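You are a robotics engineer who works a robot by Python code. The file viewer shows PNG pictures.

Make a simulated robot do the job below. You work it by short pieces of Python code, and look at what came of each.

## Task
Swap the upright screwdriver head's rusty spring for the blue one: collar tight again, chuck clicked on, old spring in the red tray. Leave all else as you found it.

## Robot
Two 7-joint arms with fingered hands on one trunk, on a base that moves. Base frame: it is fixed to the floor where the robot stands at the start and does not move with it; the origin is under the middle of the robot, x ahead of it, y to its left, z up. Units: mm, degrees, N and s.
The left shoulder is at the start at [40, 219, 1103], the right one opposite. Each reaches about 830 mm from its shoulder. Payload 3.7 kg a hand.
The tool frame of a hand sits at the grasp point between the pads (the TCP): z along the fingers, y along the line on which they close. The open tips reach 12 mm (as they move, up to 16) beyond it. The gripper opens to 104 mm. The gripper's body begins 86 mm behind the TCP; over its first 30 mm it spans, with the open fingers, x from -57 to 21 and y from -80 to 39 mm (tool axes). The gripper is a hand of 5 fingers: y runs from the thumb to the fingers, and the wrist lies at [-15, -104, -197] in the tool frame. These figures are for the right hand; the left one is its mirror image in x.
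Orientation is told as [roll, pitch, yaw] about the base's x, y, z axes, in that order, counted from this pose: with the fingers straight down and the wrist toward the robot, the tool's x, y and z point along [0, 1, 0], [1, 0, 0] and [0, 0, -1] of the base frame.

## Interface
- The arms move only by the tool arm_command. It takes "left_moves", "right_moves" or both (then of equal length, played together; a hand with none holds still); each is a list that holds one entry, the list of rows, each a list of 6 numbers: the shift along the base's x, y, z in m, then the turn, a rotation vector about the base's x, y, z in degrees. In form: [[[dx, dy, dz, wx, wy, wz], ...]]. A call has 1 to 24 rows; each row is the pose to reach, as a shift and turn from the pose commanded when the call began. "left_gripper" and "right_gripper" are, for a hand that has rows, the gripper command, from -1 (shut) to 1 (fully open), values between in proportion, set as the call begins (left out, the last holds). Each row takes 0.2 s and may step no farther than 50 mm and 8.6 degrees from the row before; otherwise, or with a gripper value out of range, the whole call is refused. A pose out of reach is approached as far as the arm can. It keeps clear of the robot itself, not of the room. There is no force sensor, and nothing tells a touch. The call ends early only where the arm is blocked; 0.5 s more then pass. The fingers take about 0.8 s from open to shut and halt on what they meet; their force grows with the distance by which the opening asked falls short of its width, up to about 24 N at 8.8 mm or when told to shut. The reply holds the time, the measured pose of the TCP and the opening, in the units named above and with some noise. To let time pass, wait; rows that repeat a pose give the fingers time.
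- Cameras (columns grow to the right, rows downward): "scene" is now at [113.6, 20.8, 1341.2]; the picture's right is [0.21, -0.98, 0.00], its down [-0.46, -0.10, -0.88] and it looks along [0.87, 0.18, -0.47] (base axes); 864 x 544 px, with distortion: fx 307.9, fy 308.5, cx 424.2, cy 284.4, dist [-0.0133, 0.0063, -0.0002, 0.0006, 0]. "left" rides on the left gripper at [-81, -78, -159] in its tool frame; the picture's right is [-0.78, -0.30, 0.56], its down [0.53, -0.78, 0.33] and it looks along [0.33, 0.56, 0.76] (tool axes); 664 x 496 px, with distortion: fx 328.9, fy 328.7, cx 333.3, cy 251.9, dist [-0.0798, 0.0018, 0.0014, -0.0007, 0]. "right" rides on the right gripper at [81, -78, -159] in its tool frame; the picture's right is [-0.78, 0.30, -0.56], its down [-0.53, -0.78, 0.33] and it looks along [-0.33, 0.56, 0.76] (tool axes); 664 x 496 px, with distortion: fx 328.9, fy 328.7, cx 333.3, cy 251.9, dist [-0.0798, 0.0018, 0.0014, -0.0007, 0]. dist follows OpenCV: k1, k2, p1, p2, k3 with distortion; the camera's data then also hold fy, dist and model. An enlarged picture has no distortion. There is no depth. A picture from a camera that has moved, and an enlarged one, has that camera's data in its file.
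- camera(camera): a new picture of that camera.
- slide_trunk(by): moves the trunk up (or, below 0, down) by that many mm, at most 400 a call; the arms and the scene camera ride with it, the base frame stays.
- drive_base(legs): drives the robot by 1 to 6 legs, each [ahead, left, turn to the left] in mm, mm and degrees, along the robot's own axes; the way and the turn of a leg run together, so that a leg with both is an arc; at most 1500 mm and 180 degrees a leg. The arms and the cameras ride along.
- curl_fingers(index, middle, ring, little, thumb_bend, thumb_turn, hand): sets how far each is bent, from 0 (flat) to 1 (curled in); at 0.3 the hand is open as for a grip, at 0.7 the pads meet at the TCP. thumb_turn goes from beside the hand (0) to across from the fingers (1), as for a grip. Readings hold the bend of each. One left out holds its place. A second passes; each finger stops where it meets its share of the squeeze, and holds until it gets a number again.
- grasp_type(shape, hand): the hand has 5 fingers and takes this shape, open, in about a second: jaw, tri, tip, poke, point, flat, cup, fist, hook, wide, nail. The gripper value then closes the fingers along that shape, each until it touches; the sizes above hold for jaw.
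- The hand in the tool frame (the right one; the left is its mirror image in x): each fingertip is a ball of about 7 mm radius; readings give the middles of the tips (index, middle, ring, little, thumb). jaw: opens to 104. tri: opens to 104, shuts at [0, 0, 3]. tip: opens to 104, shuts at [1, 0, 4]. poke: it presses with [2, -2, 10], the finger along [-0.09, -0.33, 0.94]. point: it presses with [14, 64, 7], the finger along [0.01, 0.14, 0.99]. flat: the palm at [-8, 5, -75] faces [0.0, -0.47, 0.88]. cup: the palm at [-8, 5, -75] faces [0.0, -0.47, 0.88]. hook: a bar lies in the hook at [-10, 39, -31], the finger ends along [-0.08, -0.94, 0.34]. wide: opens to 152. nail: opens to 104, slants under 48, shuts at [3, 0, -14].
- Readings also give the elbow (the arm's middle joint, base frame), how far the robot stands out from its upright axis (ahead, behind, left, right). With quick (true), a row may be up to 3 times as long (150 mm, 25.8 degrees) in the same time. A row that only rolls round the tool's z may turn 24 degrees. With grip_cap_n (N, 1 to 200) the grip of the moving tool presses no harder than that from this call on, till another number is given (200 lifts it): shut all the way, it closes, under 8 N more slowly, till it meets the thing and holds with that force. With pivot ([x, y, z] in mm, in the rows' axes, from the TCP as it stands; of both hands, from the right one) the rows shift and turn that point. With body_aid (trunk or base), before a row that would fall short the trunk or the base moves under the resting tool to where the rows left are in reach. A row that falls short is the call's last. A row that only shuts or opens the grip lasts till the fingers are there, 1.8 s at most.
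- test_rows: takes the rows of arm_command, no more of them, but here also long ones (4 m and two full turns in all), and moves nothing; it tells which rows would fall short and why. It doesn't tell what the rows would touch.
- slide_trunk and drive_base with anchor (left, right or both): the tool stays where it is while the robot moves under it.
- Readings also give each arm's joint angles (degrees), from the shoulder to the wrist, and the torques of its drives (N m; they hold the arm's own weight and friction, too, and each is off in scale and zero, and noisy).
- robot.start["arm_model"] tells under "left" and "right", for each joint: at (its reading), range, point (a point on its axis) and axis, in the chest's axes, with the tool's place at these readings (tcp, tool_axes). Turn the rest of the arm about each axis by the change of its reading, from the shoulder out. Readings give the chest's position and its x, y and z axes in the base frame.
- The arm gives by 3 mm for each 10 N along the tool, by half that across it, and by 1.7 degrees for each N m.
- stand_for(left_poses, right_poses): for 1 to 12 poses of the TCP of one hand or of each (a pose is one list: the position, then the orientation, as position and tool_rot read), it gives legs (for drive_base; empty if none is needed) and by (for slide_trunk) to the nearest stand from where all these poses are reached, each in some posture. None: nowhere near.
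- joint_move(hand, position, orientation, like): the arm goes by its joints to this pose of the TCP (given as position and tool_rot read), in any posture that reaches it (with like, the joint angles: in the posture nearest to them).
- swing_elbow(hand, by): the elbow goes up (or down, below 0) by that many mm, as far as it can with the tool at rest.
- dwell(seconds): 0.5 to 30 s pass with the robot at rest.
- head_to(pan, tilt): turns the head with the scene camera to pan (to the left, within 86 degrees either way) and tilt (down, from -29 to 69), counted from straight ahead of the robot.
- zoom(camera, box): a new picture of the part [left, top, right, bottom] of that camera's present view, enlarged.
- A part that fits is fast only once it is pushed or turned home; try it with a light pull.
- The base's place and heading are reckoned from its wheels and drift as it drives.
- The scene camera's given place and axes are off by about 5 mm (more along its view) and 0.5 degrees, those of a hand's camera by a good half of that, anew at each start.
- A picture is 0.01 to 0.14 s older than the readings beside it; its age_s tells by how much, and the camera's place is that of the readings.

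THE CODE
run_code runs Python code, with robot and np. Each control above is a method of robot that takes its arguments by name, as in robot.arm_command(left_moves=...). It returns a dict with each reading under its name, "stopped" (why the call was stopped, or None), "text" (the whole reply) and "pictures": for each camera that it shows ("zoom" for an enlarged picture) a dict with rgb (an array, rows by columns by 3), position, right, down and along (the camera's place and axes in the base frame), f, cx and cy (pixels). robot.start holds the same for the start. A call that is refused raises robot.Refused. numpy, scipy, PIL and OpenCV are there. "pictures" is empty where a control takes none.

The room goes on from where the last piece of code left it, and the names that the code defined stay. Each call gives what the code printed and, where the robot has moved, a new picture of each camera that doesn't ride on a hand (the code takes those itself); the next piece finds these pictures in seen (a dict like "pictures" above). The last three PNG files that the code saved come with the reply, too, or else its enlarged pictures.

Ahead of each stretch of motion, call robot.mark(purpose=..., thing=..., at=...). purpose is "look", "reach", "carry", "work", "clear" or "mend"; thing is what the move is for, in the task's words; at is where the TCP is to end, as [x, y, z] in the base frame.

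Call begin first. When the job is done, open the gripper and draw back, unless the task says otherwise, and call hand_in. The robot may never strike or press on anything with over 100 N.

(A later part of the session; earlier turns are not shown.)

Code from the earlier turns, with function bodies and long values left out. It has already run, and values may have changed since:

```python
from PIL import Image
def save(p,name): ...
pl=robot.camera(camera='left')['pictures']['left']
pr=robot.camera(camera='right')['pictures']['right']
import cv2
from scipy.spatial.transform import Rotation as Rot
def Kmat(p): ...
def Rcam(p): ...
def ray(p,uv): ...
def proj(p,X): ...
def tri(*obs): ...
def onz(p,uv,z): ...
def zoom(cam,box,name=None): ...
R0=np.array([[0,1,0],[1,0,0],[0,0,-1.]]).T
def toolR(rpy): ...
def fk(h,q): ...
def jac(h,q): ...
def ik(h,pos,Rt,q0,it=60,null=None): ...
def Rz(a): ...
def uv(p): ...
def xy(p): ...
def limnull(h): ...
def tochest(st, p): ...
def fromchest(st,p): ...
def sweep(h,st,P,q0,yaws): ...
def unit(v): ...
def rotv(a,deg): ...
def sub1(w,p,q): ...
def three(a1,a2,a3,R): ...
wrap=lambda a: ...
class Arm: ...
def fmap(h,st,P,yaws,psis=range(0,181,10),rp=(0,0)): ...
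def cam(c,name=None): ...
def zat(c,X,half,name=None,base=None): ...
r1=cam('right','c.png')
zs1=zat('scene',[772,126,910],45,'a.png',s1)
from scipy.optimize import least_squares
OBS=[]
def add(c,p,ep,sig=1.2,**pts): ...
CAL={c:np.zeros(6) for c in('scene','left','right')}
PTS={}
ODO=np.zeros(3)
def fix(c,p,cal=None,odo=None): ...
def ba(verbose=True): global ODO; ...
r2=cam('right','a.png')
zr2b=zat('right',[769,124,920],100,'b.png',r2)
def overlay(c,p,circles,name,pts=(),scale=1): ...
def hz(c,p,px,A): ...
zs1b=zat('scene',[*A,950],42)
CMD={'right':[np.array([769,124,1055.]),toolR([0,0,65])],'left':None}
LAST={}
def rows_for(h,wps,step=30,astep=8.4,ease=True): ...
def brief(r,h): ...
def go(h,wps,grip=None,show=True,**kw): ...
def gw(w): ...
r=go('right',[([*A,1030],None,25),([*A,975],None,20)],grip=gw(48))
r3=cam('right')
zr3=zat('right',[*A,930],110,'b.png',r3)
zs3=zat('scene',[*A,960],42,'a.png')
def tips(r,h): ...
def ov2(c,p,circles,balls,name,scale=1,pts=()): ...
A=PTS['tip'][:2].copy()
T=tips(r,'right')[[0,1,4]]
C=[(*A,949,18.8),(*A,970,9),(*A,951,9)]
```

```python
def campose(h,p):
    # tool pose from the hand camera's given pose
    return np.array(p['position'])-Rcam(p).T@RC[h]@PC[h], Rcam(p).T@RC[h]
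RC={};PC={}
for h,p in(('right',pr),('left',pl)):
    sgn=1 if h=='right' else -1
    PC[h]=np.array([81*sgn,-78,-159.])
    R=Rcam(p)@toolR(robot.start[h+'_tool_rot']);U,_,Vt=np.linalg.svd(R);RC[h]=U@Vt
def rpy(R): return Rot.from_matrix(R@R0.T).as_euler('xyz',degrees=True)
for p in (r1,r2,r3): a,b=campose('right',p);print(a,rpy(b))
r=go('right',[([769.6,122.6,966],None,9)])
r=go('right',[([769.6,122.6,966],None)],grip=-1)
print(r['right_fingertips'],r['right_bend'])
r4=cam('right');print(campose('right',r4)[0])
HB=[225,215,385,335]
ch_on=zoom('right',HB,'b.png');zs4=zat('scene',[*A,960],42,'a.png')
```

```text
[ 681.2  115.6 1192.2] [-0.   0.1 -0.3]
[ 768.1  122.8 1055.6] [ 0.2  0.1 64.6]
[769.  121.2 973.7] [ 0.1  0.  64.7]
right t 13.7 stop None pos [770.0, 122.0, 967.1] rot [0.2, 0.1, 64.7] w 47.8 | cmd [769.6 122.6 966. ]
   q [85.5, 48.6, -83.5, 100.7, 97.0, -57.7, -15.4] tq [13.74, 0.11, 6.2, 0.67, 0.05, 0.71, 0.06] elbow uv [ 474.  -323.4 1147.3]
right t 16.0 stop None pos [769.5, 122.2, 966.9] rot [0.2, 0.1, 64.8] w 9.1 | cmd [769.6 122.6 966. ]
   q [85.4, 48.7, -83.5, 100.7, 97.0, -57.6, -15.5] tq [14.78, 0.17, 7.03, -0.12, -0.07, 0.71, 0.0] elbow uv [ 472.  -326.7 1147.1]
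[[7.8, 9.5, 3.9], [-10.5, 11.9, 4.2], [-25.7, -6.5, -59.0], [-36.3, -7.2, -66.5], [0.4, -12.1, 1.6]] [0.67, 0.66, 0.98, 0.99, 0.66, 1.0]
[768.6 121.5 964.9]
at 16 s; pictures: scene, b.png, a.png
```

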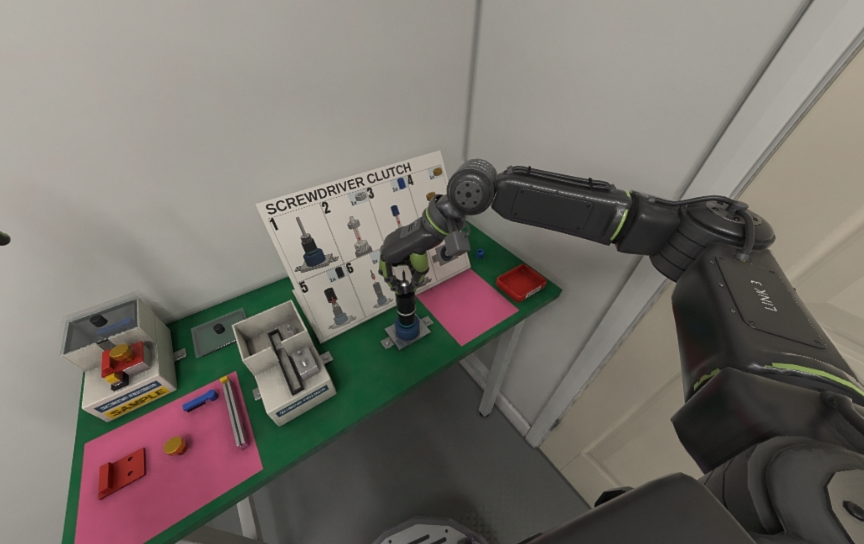

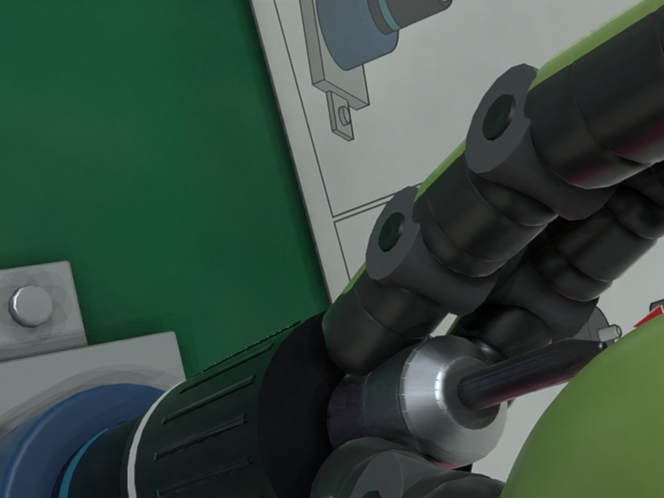

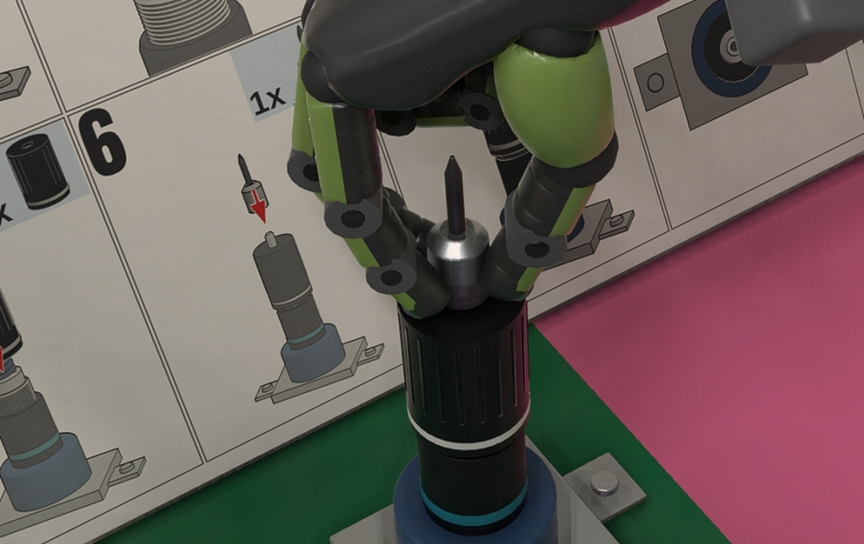

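```python
robot.mark(purpose='work',thing='chuck',at=[769.6,122.6,1000])
HB=[240,250,400,370]
ch_on=zoom('right',HB)
r=go('right',[([769.6,122.6,981],None,4),([769.6,122.6,1000],None,10)])
print(r['right_fingertips'])
ch_up=zoom('right',HB,'b.png');zs5=zat('scene',[*A,970],42,'a.png');save(ch_on,'c.png')
```

```text
right t 17.8 stop None pos [770.0, 121.6, 1000.1] rot [0.1, 0.1, 64.7] w 9.7 | cmd [ 769.6  122.6 1000. ]
   q [88.5, 48.3, -81.3, 100.3, 99.2, -61.6, -14.6] tq [13.89, -0.68, 6.11, 0.13, 0.17, 0.69, 0.04] elbow uv [ 472.  -325.1 1156.9]
[[8.4, 9.1, 3.2], [-10.5, 11.9, 4.2], [-25.2, -5.5, -66.2], [-36.9, -4.8, -70.2], [1.1, -10.9, 1.3]]
at 18 s; pictures: scene, b.png, a.png, c.png
```

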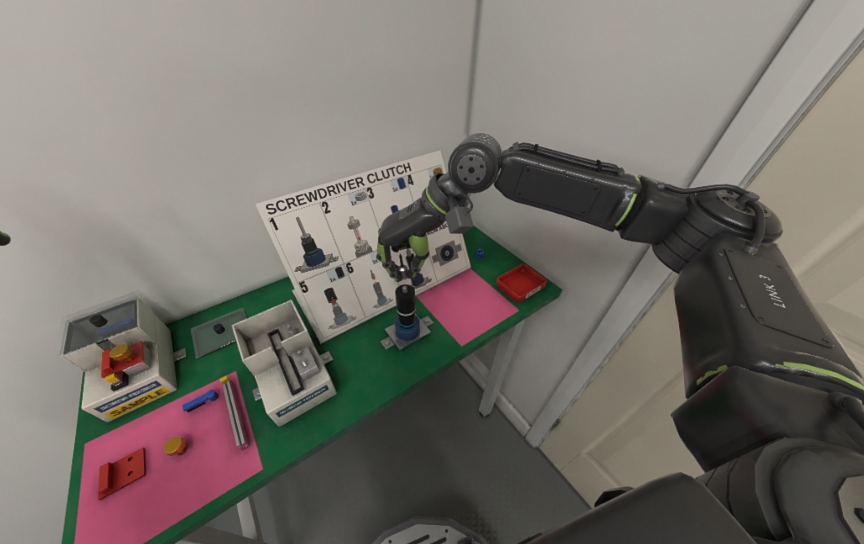

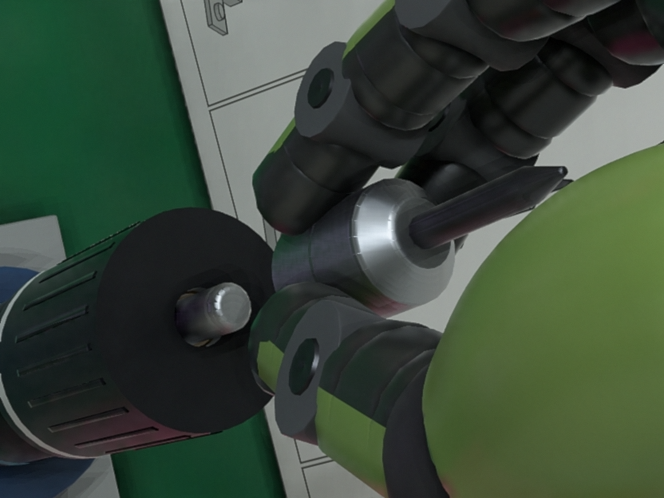

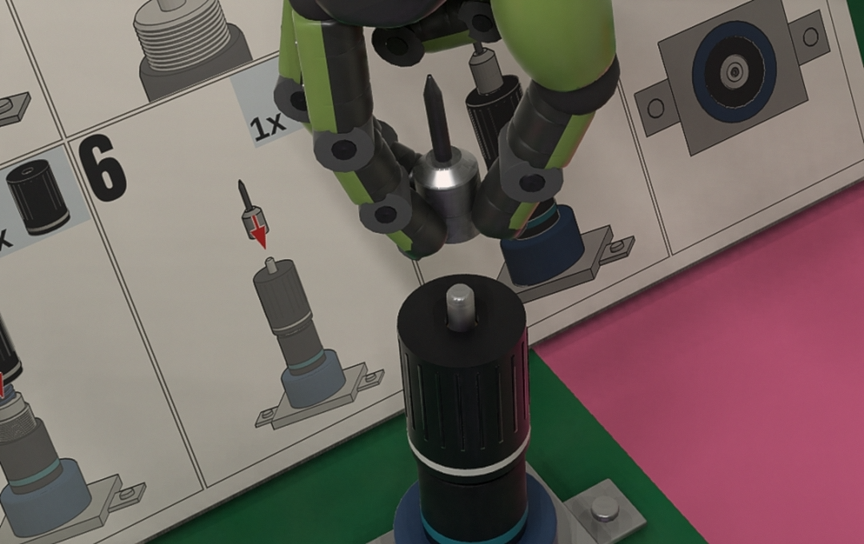

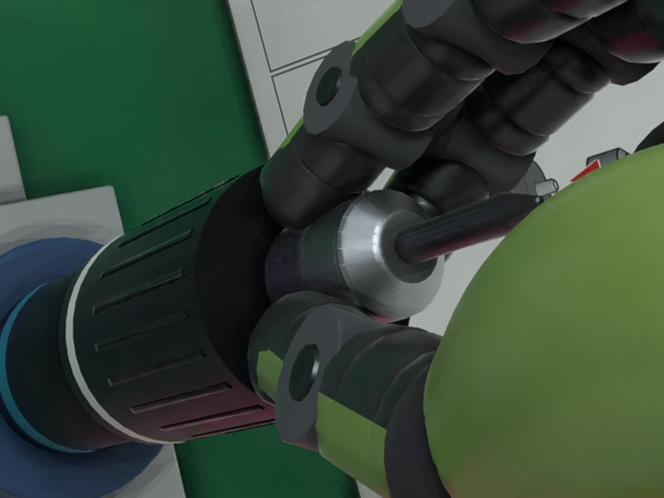

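```python
def T2(*obs): return tri(*[(fix(c,p),u) for c,p,u in obs])
tp=T2(('right',ch_up,(566,171)),('scene',zs5,(430,75)));print('tip',tp)
bb=T2(('right',ch_up,(422,229)),('scene',zs5,(443,158)));print('bit base',bb)
sh=T2(('right',ch_up,(231,303)),('scene',zs5,(460,294)));print('shaft top',sh)
print('before tip',T2(('right',ch_on,(543,199)),('scene',zs4,(452,155))),'base',T2(('right',ch_on,(409,244)),('scene',zs4,(457,232))))
d=unit(tp[0]-bb[0]);print(np.degrees(d[:2]), toolR([0,0,65]).T@d*57.3)
def big(p,c,half,name,s=4):
    im=Image.fromarray(p['rgb']).crop((c[0]-half,c[1]-half,c[0]+half,c[1]+half)).resize((2*half*s,2*half*s),Image.BICUBIC);im.save(name)
def circ3(C,ax,rad,n=48):
    ax=unit(ax);e1=unit(np.cross(ax,[0,1,0.1]));e2=np.cross(ax,e1);a=np.linspace(0,2*np.pi,n,endpoint=False)
    return np.array(C)+rad*(np.outer(np.cos(a),e1)+np.outer(np.sin(a),e2))
def ov3(c,p,P3,name,scale=1,crop=None,gain=1):
    f=fix(c,p);im=np.ascontiguousarray(p['rgb']).copy()
    if gain!=1: im=(255*(im/255.)**(1/gain)).astype(np.uint8)
    o=np.zeros(2)
    if crop is not None: im=np.ascontiguousarray(im[crop[1]:crop[3],crop[0]:crop[2]]);o=np.array(crop[:2])
    if scale!=1: im=cv2.resize(im,None,fx=scale,fy=scale,interpolation=cv2.INTER_CUBIC)
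    if len(P3):
      for u in np.atleast_2d(proj(f,np.vstack(P3))):
        u=(u-o+.5)*scale-.5
        cv2.circle(im,(int(round(u[0]*8)),int(round(u[1]*8))),7,(255,255,0),-1,cv2.LINE_AA,3)
    Image.fromarray(im).save(name)
def chuck_model(tip,d): return [[tip],circ3(tip-d*29.5,d,5.5,24),circ3(tip-d*33.5,d,9),circ3(tip-d*53.5,d,9)]
M=chuck_model(tp[0],d)+[circ3([*A,sh[0][2]-1],[0,0,1],4,24),circ3([*A,949],[0,0,1],18.8)]
ov3('scene',zs5,M,'a.png',2,(300,50,620,400),1.4);ov3('right',ch_up,M,'b.png',1.5,None,1.4)
```

```text
tip (array([ 772.4,  126. , 1040.7]), [0.2, 0.2])
bit base (array([ 770.4,  124.6, 1013. ]), [0.1, 0.1])
shaft top (array([768.1, 123.1, 961.9]), [0.1, 0.1])
before tip (array([ 769.7,  122.6, 1004.3]), [0.2, 0.2]) base (array([769.9, 122.9, 975. ]), [0.3, 0.3])
[4.1 2.8] [ -2.6   4.3 -57.1]
at 18 s; pictures: a.png, b.png
```

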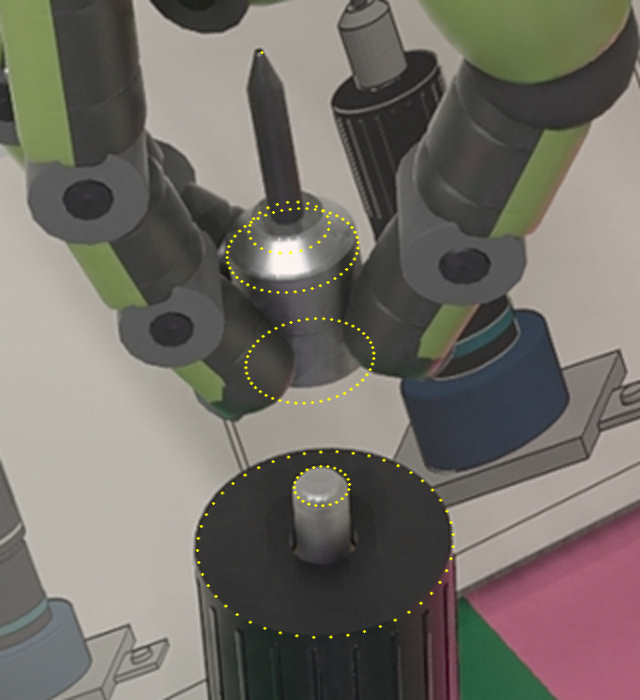

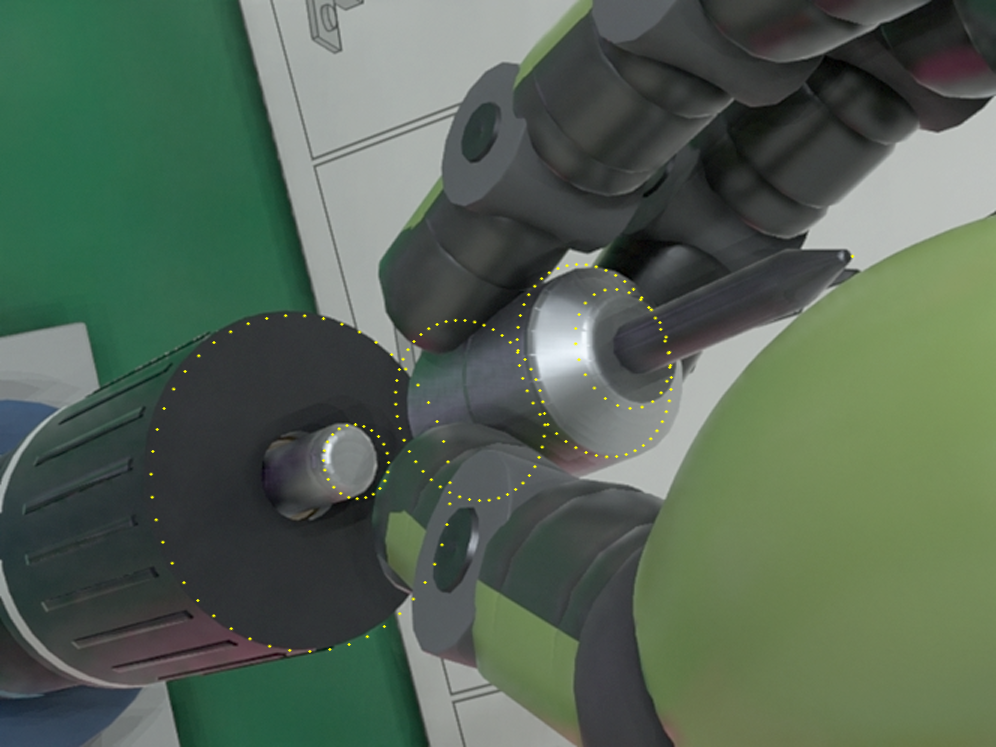

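```python
def align(d):
    ax=np.cross(d,[0,0,1.]);return Rot.from_rotvec(unit(ax)*np.arcsin(np.linalg.norm(ax))).as_matrix()
Rch=align(d)@toolR([0,0,65]);print(rpy(Rch))
PCH=xy([770,-265,0])[:2];print(PCH)
robot.mark(purpose='carry',thing='chuck',at=[*PCH,831])
Rm=align(unit(d+[0,0,1]))@toolR([0,0,65])
r=go('right',[(xy([774,-110,1003]),None,36),(xy([772,-155,990]),Rm,48),(xy([771,-220,935]),Rch,45),(xy([770,-255,885]),None,35),([*PCH,848],None,20)])
r6=cam('right');ch6=zoom('right',HB,'b.png');zs6=zat('scene',[*PCH,850],42,'a.png');save(r6,'c.png')
```

```text
[-2.6 -4.3 65.1]
[811.9 -62.3]
right t 19.7 stop None pos [811.2, -64.6, 848.3] rot [-2.5, -4.3, 65.2] w 9.2 | cmd [811.9 -62.3 848. ]
   q [66.4, 58.8, -77.2, 74.8, 116.5, -54.4, -65.4] tq [12.78, 4.01, 5.74, 1.57, 0.45, 0.37, 0.07] elbow uv [ 408.6 -347.6 1096.5]
at 20 s; pictures: scene, b.png, a.png, c.png
```

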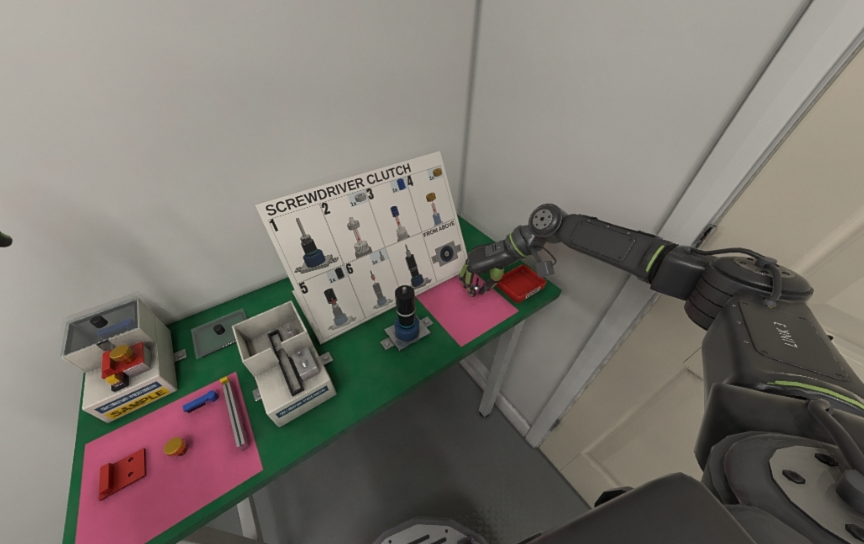

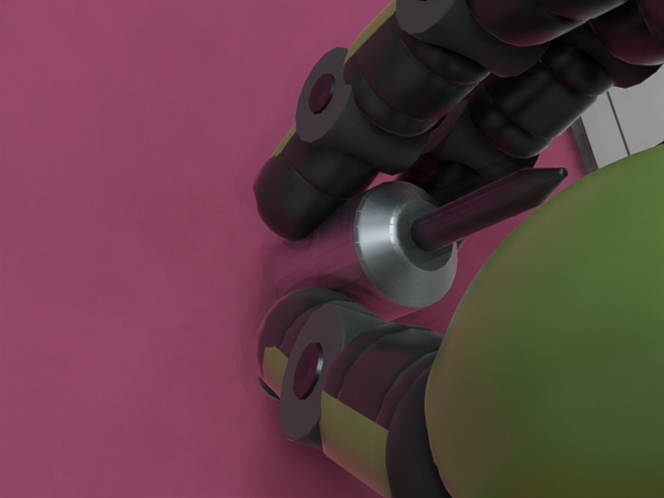

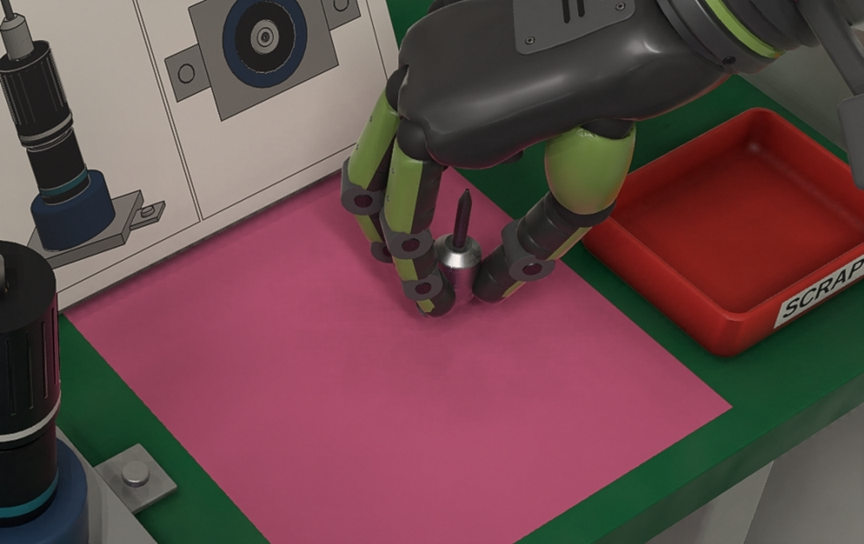

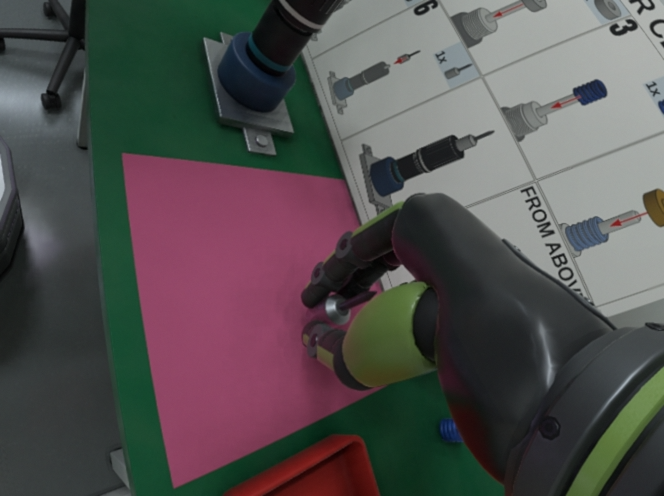

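```python
z6a=zoom('right',[110,30,320,188],'a.png');z6b=zoom('right',[150,376,310,496],'b.png');z6c=zoom('right',[400,380,520,470],'c.png')
for n in('mFL','bR','pFR','tRF','pFL'):print(n,proj(fix('right',z6a),PTS[n]))
print(proj(fix('right',z6b),PTS['mFR']),proj(fix('scene',zs6),PTS['mFR']))
```

```text
mFL [ 73.5 386.3]
bR [490.1 360.3]
pFR [370.7 293.4]
tRF [455.2 391.3]
pFL [312.   47.7]
[116.1 466.9] [734.  406.4]
at 20 s; pictures: a.png, b.png, c.png
```

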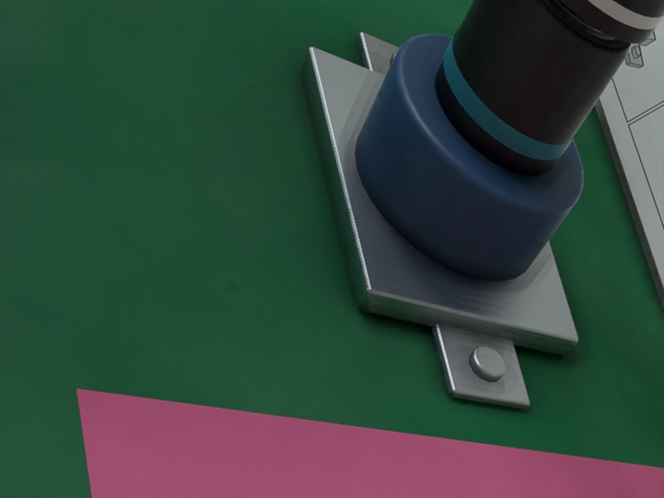

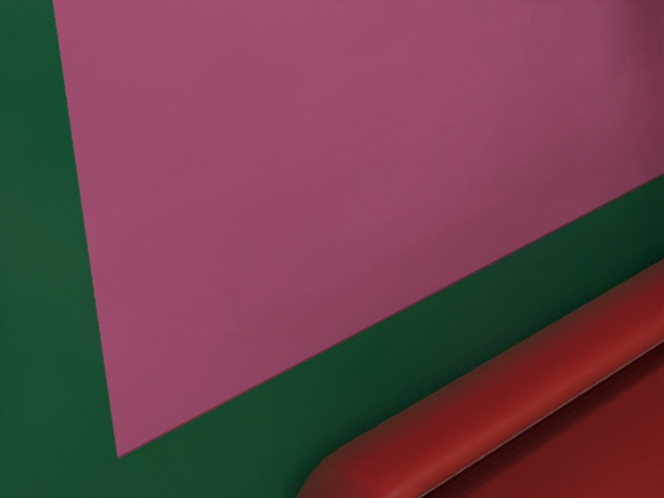

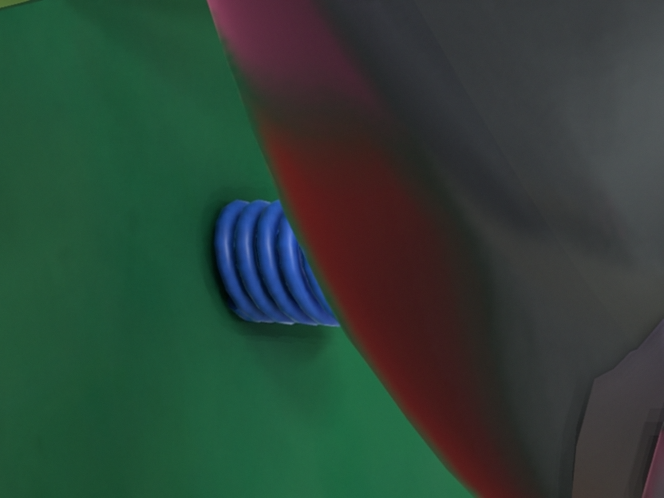

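```python
def ba(verbose=True):
    global ODO
    names=sorted({o[3] for o in OBS});cs=['scene','left','right']
    keys=[(o[0],)+tuple(np.round(o[1]['position'],2)) for o in OBS];uk=list(dict.fromkeys(keys));pid=[uk.index(k) for k in keys]
    for n in names:
        if n not in PTS: PTS[n]=tri(*[(fix(o[0],o[1]),o[4]) for o in OBS if o[3]==n])[0]
    x0=np.r_[np.concatenate([CAL[c] for c in cs]),ODO,np.concatenate([PTS[n] for n in names]),np.zeros(6*len(uk))]
    k=21+3*len(names)
    def res(x):
        cal={c:x[6*i:6*i+6] for i,c in enumerate(cs)};P=dict(zip(names,x[21:k].reshape(-1,3)));nz=x[k:].reshape(-1,6);r=[];F={}
        for (c,p,ep,n,u,sg),i in zip(OBS,pid):
            if id(p) not in F:F[id(p)]=fix(c,p,cal[c]+nz[i],x[18:21] if ep==0 else None)
            r.append((proj(F[id(p)],P[n])-u)/sg)
        r.append(cal['scene']/[4,4,6,.4,.4,.4]);r.append(cal['left']/[2,2,3,.25,.25,.25]);r.append(cal['right']/[2,2,3,.25,.25,.25])
        r.append(x[18:21]/[8,8,.5]);r.append((nz/[.55,.55,.55,.06,.06,.06]).ravel())
        for a,b in [('bL','bR'),('pBL','pFL'),('pFL','pFR'),('tLB','tRF'),('mFL','mFR')]:
            r.append([(P[a][2]-P[b][2])/.1])
        r.append(((P['bL']+P['bR'])/2-P['tip'])[:2]/.3)
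        return np.concatenate(r)
    s=least_squares(res,x0,loss='soft_l1',f_scale=2);x=s.x
    for i,c in enumerate(cs):CAL[c]=x[6*i:6*i+6]
    ODO=x[18:21];PTS.update(zip(names,x[21:k].reshape(-1,3)))
    sd=np.sqrt(np.diag(np.linalg.inv(s.jac.T@s.jac)))
    if verbose:
        with np.printoptions(precision=2):
            print('cost',s.cost,len(OBS),CAL,ODO)
        for i,n in enumerate(names):print(n,PTS[n],sd[21+3*i:24+3*i])
        rr=s.fun[:2*len(OBS)].reshape(-1,2)
        print([(o[0],o[3],r_.round(1)) for o,r_ in zip(OBS,rr) if np.abs(r_).max()>2])
add('right',z6a,1,mFL=(77,389),bR=(489,361),pFR=(370,291),tRF=(453,391),pFL=(311,47))
add('right',z6b,1,mFR=(118,457))
add('scene',zs6,1,mFR=(732,406),bR=(135,471),tRF=(177,485))
ba()
tp=T2(('right',ch6,(567,172)),('scene',zs6,(467,188)));bb=T2(('right',ch6,(424,232)),('scene',zs6,(459,247)));print(tp,bb,unit(tp[0]-bb[0])*57.3,campose('right',r6)[0])
```

```text
cost 18.036156812006098 77 {'scene': array([-3.66,  0.64, -2.26,  0.14,  0.3 ,  0.05]), 'left': array([ 0.76, -0.72,  0.13, -0.03,  0.02, -0.22]), 'right': array([ 1.17, -0.76,  1.48, -0.1 , -0.13,  0.03])} [-3.25  0.64 -0.19]
bL [756.5 173.2 823.7] [0.7 0.8 2. ]
bR [782.6  72.5 823.7] [0.7 0.8 2. ]
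mFL [696.6  26.2 818.5] [0.8 0.8 2. ]
mFR [ 740.5 -142.7  818.5] [1. 1. 2.]
pBL [790.5 169.  825.5] [0.7 0.8 2. ]
pFL [729.4 153.4 825.5] [0.7 0.8 2. ]
pFR [749.4  76.4 825.5] [0.7 0.8 2. ]
spr [ 945.3 -143.2  840.2] [11.3  2.5  7.8]
tBR [1187.4 -172.2  816.6] [26.   4.8 13.9]
tLB [765.4 185.2 821. ] [0.7 0.8 2. ]
tRF [773.9  60.1 821. ] [0.8 0.8 2. ]
tip [ 769.6  122.7 1004.5] [0.7 0.8 1.8]
[]
(array([812.4, -62.4, 889.4]), [0.3, 0.3]) (array([812.1, -62.7, 861.1]), [0.5, 0.5]) [ 0.7  0.5 57.3] [811.3 -64.5 847.9]
at 20 s; pictures: none, as the robot has not moved
```

```python
r=go('right',[([*PCH,835],None,13),([*PCH,829],None,3)])
print(r['right_fingertips'])
ch7=zoom('right',HB,'b.png');zs7=zat('scene',[*PCH,840],42,'a.png')
tp=T2(('right',ch7,(567,172)),('scene',zs7,proj(fix('scene',zs7),[812.4,-62.4,870.4])));print(tp,proj(fix('scene',zs7),[812.4,-62.4,870.4]))
```

```text
right t 20.8 stop None pos [811.6, -63.1, 831.1] rot [-2.6, -4.3, 65.1] w 9.3 | cmd [811.9 -62.3 829. ]
   q [64.3, 57.7, -76.8, 73.4, 116.5, -53.1, -67.0] tq [11.42, 2.5, 3.7, 0.77, -0.01, 0.36, 0.02] elbow uv [ 411.9 -345.9 1085.8]
[[8.3, 7.5, 3.1], [-9.1, 13.2, 3.8], [-25.2, -5.5, -66.2], [-36.9, -4.8, -70.2], [-1.2, -10.9, 1.8]]
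(array([810.3, -60.7, 874.4]), [1.1, 1.1]) [462.8 207.2]
at 21 s; pictures: scene, b.png, a.png
```

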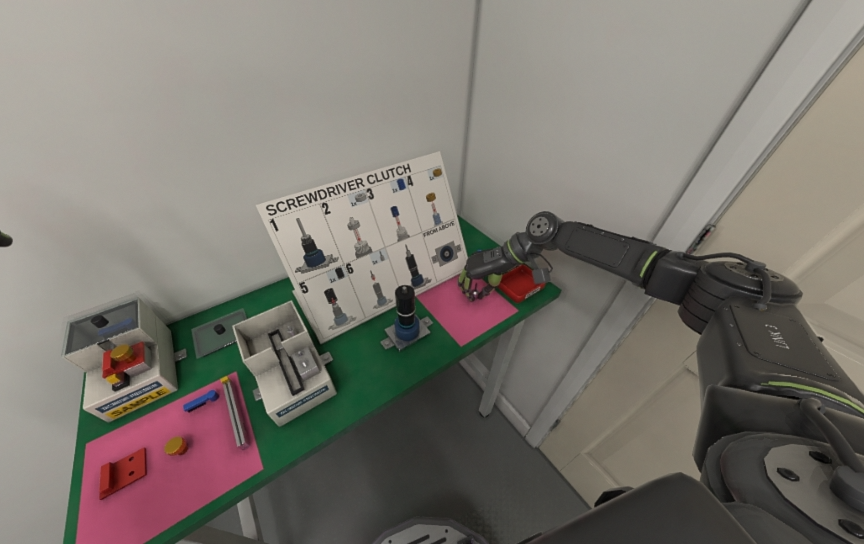

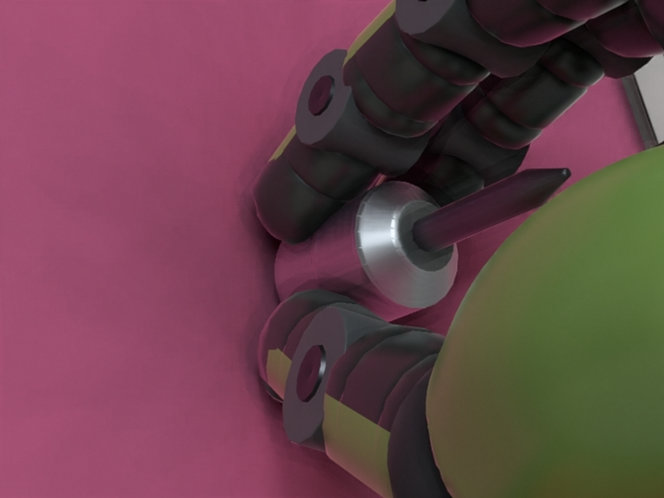

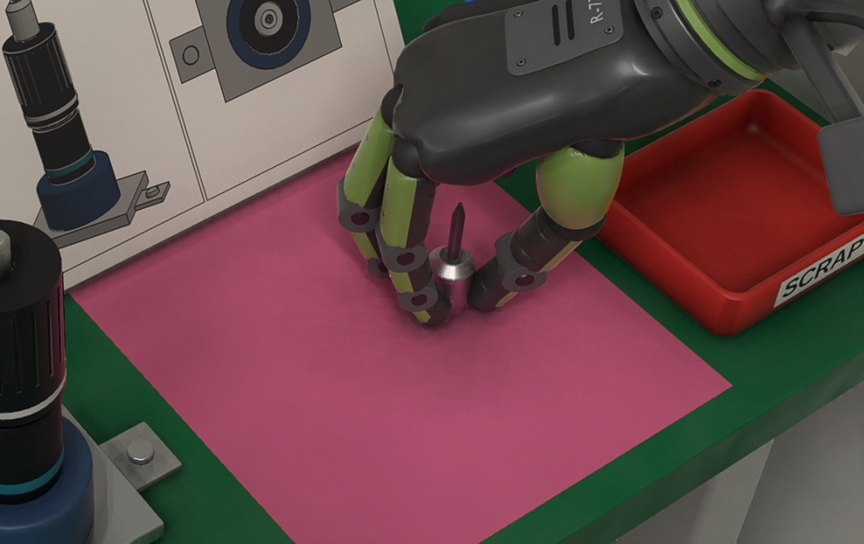

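```python
robot.mark(purpose='clear',thing='chuck',at=[*PCH,905])
r=go('right',[([*PCH,831.5],None)],grip=gw(32))
ch8=zoom('right',HB,'b.png')
r=go('right',[([*PCH,850],None,18),([*PCH,905],None,28)])
zs8=zat('scene',[*PCH,850],42,'a.png');ch9=zat('right',[*PCH,845],60,'c.png')
A=PTS['tip'][:2].copy()
def cp(yaw,z,off=(0,0.8)): return np.r_[A,z]-toolR([0,0,yaw])@[off[0],off[1],0]
Y0=-25
W=[(xy([773,-200,965]),[0,0,32],45),(xy([776,-130,990]),[0,0,0],40),(cp(Y0,985),[0,0,Y0],30),(cp(Y0,932),None,20)]
rows,_=rows_for('right',W+[(cp(60,932),[0,0,60],99,45),(cp(155,932),[0,0,155],99,45)]);print(len(rows))
print(robot.test_rows(right_moves=[rows])['text'])
```

```text
right t 21.5 stop None pos [812.9, -62.5, 832.9] rot [-2.6, -4.3, 65.1] w 17.2 | cmd [811.9 -62.3 831.5]
   q [64.4, 57.7, -76.8, 73.5, 116.4, -53.1, -66.8] tq [11.71, 3.71, 4.64, 1.4, 0.15, 0.2, 0.05] elbow uv [ 411.9 -345.9 1085.8]
right t 23.6 stop None pos [812.0, -61.5, 906.4] rot [-2.5, -4.2, 65.0] w 32.3 | cmd [811.9 -62.3 905. ]
   q [73.6, 60.9, -77.7, 78.8, 115.5, -59.1, -59.1] tq [13.1, 1.94, 5.85, 0.97, 0.48, 0.4, 0.12] elbow uv [ 406.9 -350.7 1116.7]
19
every row is in reach
right fingertips at the last pose, as now bent (base frame): [[746.0, 124.0, 928.0], [753.0, 140.0, 928.0], [787.0, 142.0, 988.0], [793.0, 152.0, 994.0], [792.0, 112.0, 929.0]]
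at 24 s; pictures: scene, b.png, a.png, c.png
```

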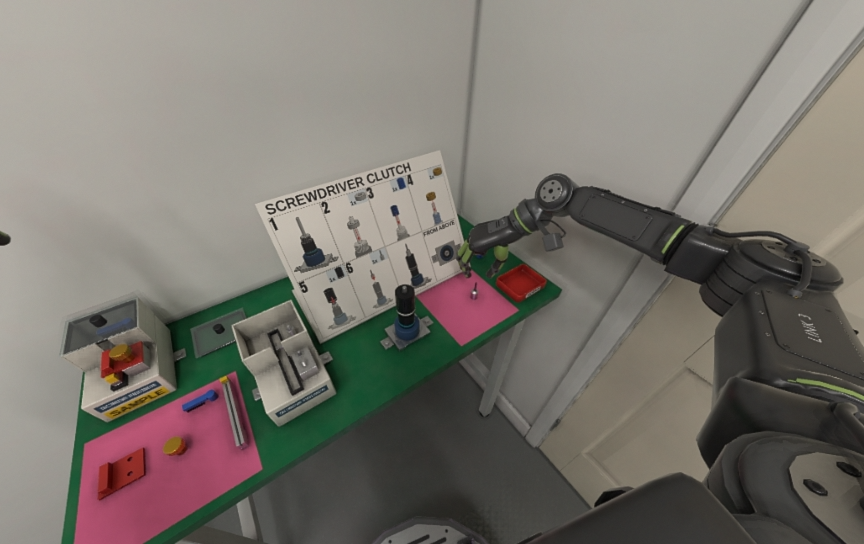

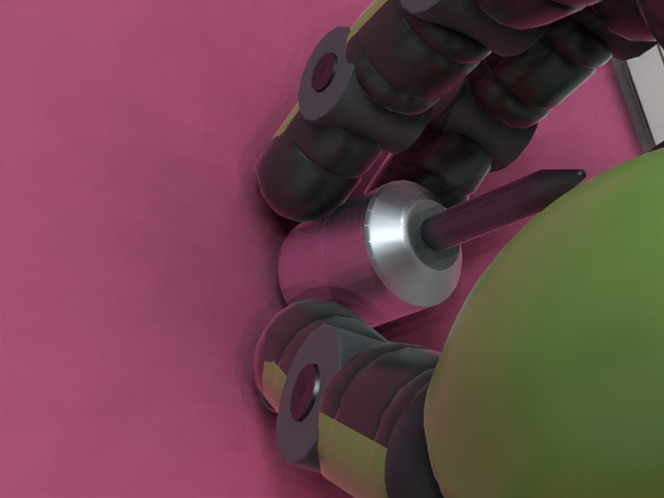

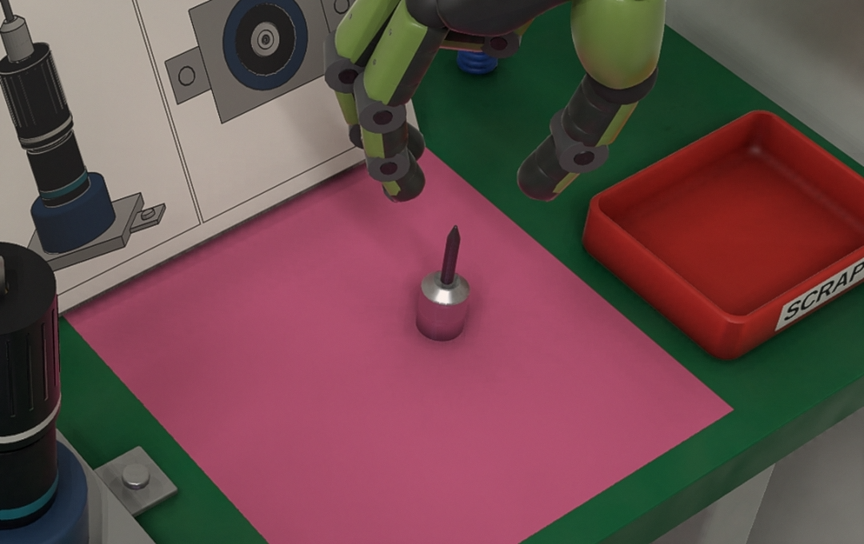

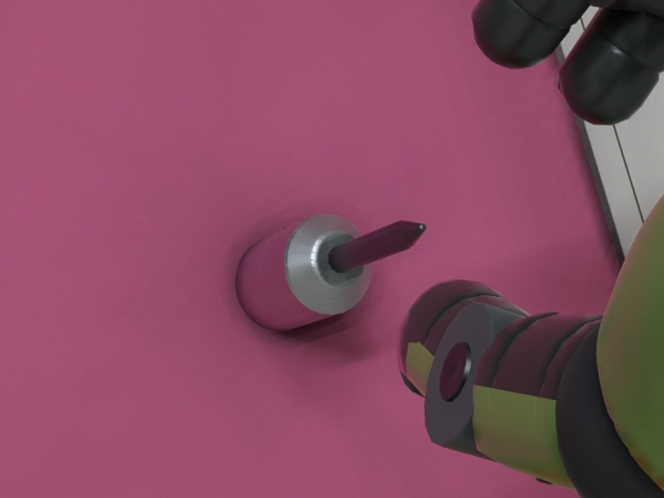

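```python
print('chuck tip',T2(('right',ch9,(425,227)),('scene',zs8,(457,225))))
SB=[333,264,477,354]
ref_tight=zoom('scene',SB,'c.png')
robot.mark(purpose='reach',thing='collar',at=[float(a) for a in cp(Y0,932)])
r=go('right',W,grip=gw(60))
r9=cam('right');z9=zat('right',[*A,920],110,'b.png',r9);zs9=zoom('scene',SB,'a.png')
print(r['right_fingertips'])
```

```text
chuck tip (array([816.2, -62.5, 869.4]), [0.3, 0.3])
right t 27.6 stop None pos [768.1, 123.2, 933.7] rot [-0.1, -0.1, -24.8] w 58.1 | cmd [768.9 123.1 932. ]
   q [86.7, 33.4, -92.2, 112.5, 49.8, -96.4, 102.9] tq [14.45, 0.08, 5.61, 0.56, -0.75, -0.19, 0.08] elbow uv [ 539.3 -273.2 1144.5]
[[9.1, 36.5, 3.8], [-8.5, 36.6, 4.8], [-25.1, -7.0, -56.0], [-36.7, -8.0, -61.8], [0.7, -38.2, 2.8]]
at 28 s; pictures: scene, c.png, b.png, a.png
```

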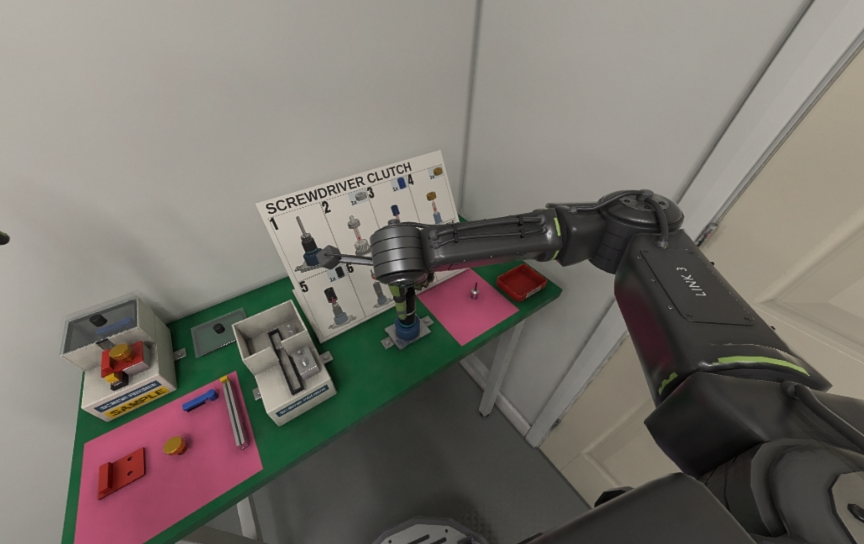

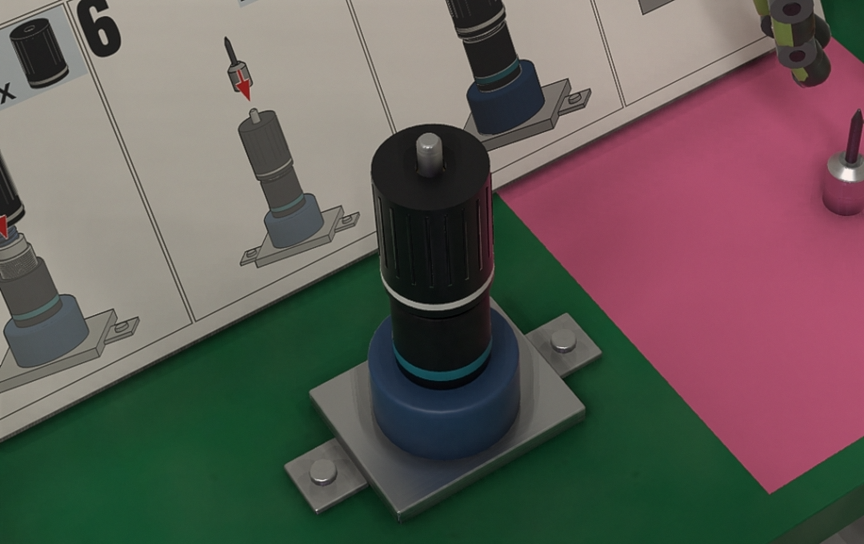

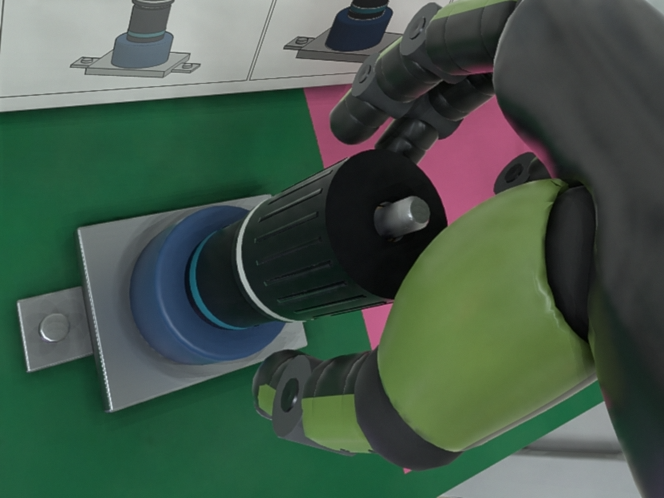

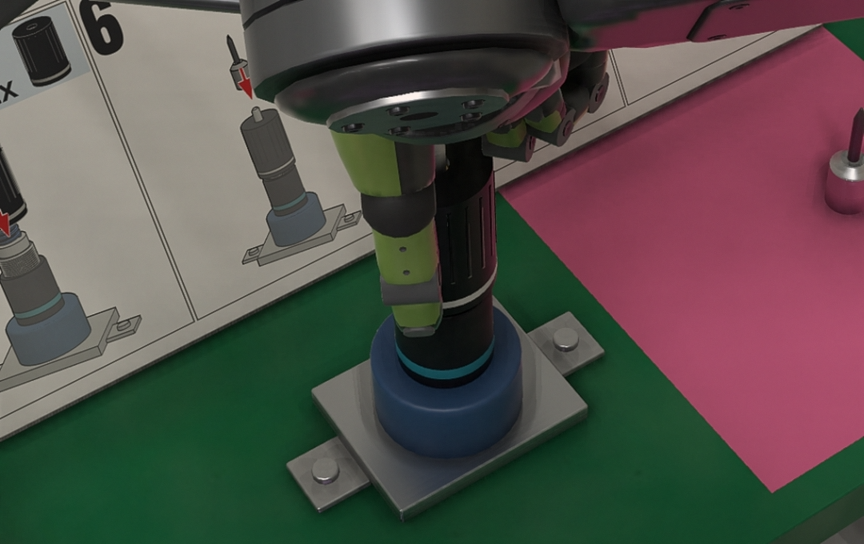

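```python
add('right',z9,1,bL=(54,326),pBL=(78,228),pFL=(110,411),tLB=(18,300),shaft=(420,211))
add('scene',ref_tight,1,shaft=(428,142),bL=(323,470),bR=(563,339),pBL=(309,391),pFR=(586,407),tLB=(285,465),tRF=(601,350),mFL=(769,493))
add('right',ch_up,1,shaft=(231,303))
ba()
```

```text
cost 24.480054296100448 91 {'scene': array([-2.79, -0.06, -2.62,  0.15,  0.35,  0.02]), 'left': array([ 0.82, -0.85, -0.18, -0.03,  0.04, -0.22]), 'right': array([ 1.83,  0.1 ,  1.58, -0.17, -0.11,  0.03])} [-3.01  0.2  -0.17]
bL [757.  172.8 823.7] [0.5 0.5 2. ]
bR [783.   72.1 823.7] [0.5 0.5 2. ]
mFL [697.   25.7 818.5] [0.6 0.6 2. ]
mFR [ 741.1 -143.2  818.5] [0.8 0.8 2. ]
pBL [790.8 168.6 825.6] [0.5 0.5 2. ]
pFL [729.7 153.  825.6] [0.5 0.5 2. ]
pFR [749.7  76.  825.6] [0.5 0.5 2. ]
shaft [769.7 122.4 961.3] [0.5 0.6 2. ]
spr [ 947.8 -144.   839. ] [11.3  2.3  7.8]
tBR [1194.1 -173.3  813.6] [25.8  4.5 13.9]
tLB [765.8 184.8 821.1] [0.5 0.5 2. ]
tRF [774.4  59.7 821.1] [0.5 0.5 2. ]
tip [ 770.   122.2 1004.7] [0.5 0.5 1.8]
[]
at 28 s; pictures: none, as the robot has not moved
```

```python
A=np.array([769.9,122.3])
r=go('right',[([*A,932],None)],grip=-1)
r=go('right',[([*A,932],None)]) if r['right_gripper_width']>42 else r
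print(r['right_fingertips'])
CB=[215,230,415,380]
c0=zoom('right',CB,'a.png')
robot.mark(purpose='work',thing='collar',at=[*A,932])
r=go('right',[([*A,932],[0,0,Y0+10],None,5),([*A,932],[0,0,65],None,13.5)])
print(r['right_fingertips'])
c1=zoom('right',CB,'b.png');s=zoom('scene',SB,'c.png')
```

```text
right t 28.3 stop None pos [770.0, 123.2, 930.9] rot [-0.1, -0.1, -24.8] w 47.5 | cmd [769.9 122.3 932. ]
   q [86.6, 33.5, -92.2, 112.3, 49.7, -96.1, 102.6] tq [14.03, 0.03, 5.33, 0.76, -0.78, -0.26, 0.12] elbow uv [ 542.1 -276.1 1144.9]
right t 29.1 stop None pos [769.8, 123.2, 931.0] rot [-0.1, -0.1, -24.8] w 31.0 | cmd [769.9 122.3 932. ]
   q [86.6, 33.5, -92.2, 112.3, 49.7, -96.1, 102.6] tq [14.46, -0.72, 5.5, 0.9, -0.83, -0.22, 0.13] elbow uv [ 542.1 -276.1 1144.9]
[[8.8, 22.9, 4.2], [-8.7, 23.6, 4.4], [-25.1, -7.0, -56.0], [-35.7, -8.6, -62.4], [0.7, -22.9, 3.4]]
right t 31.2 stop None pos [770.0, 121.4, 931.6] rot [0.2, -0.2, 65.0] w 26.6 | cmd [769.9 122.3 932. ]
   q [85.1, 48.6, -89.7, 100.0, 96.9, -51.3, -17.6] tq [15.67, -0.06, 7.85, -0.01, -0.12, 0.83, 0.07] elbow uv [ 470.3 -326.6 1141.7]
[[10.5, 20.0, 3.9], [-10.1, 21.5, 4.2], [-24.1, -4.7, -65.8], [-37.0, -5.2, -70.4], [-0.9, -22.1, 3.1]]
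at 31 s; pictures: scene, a.png, b.png, c.png
```

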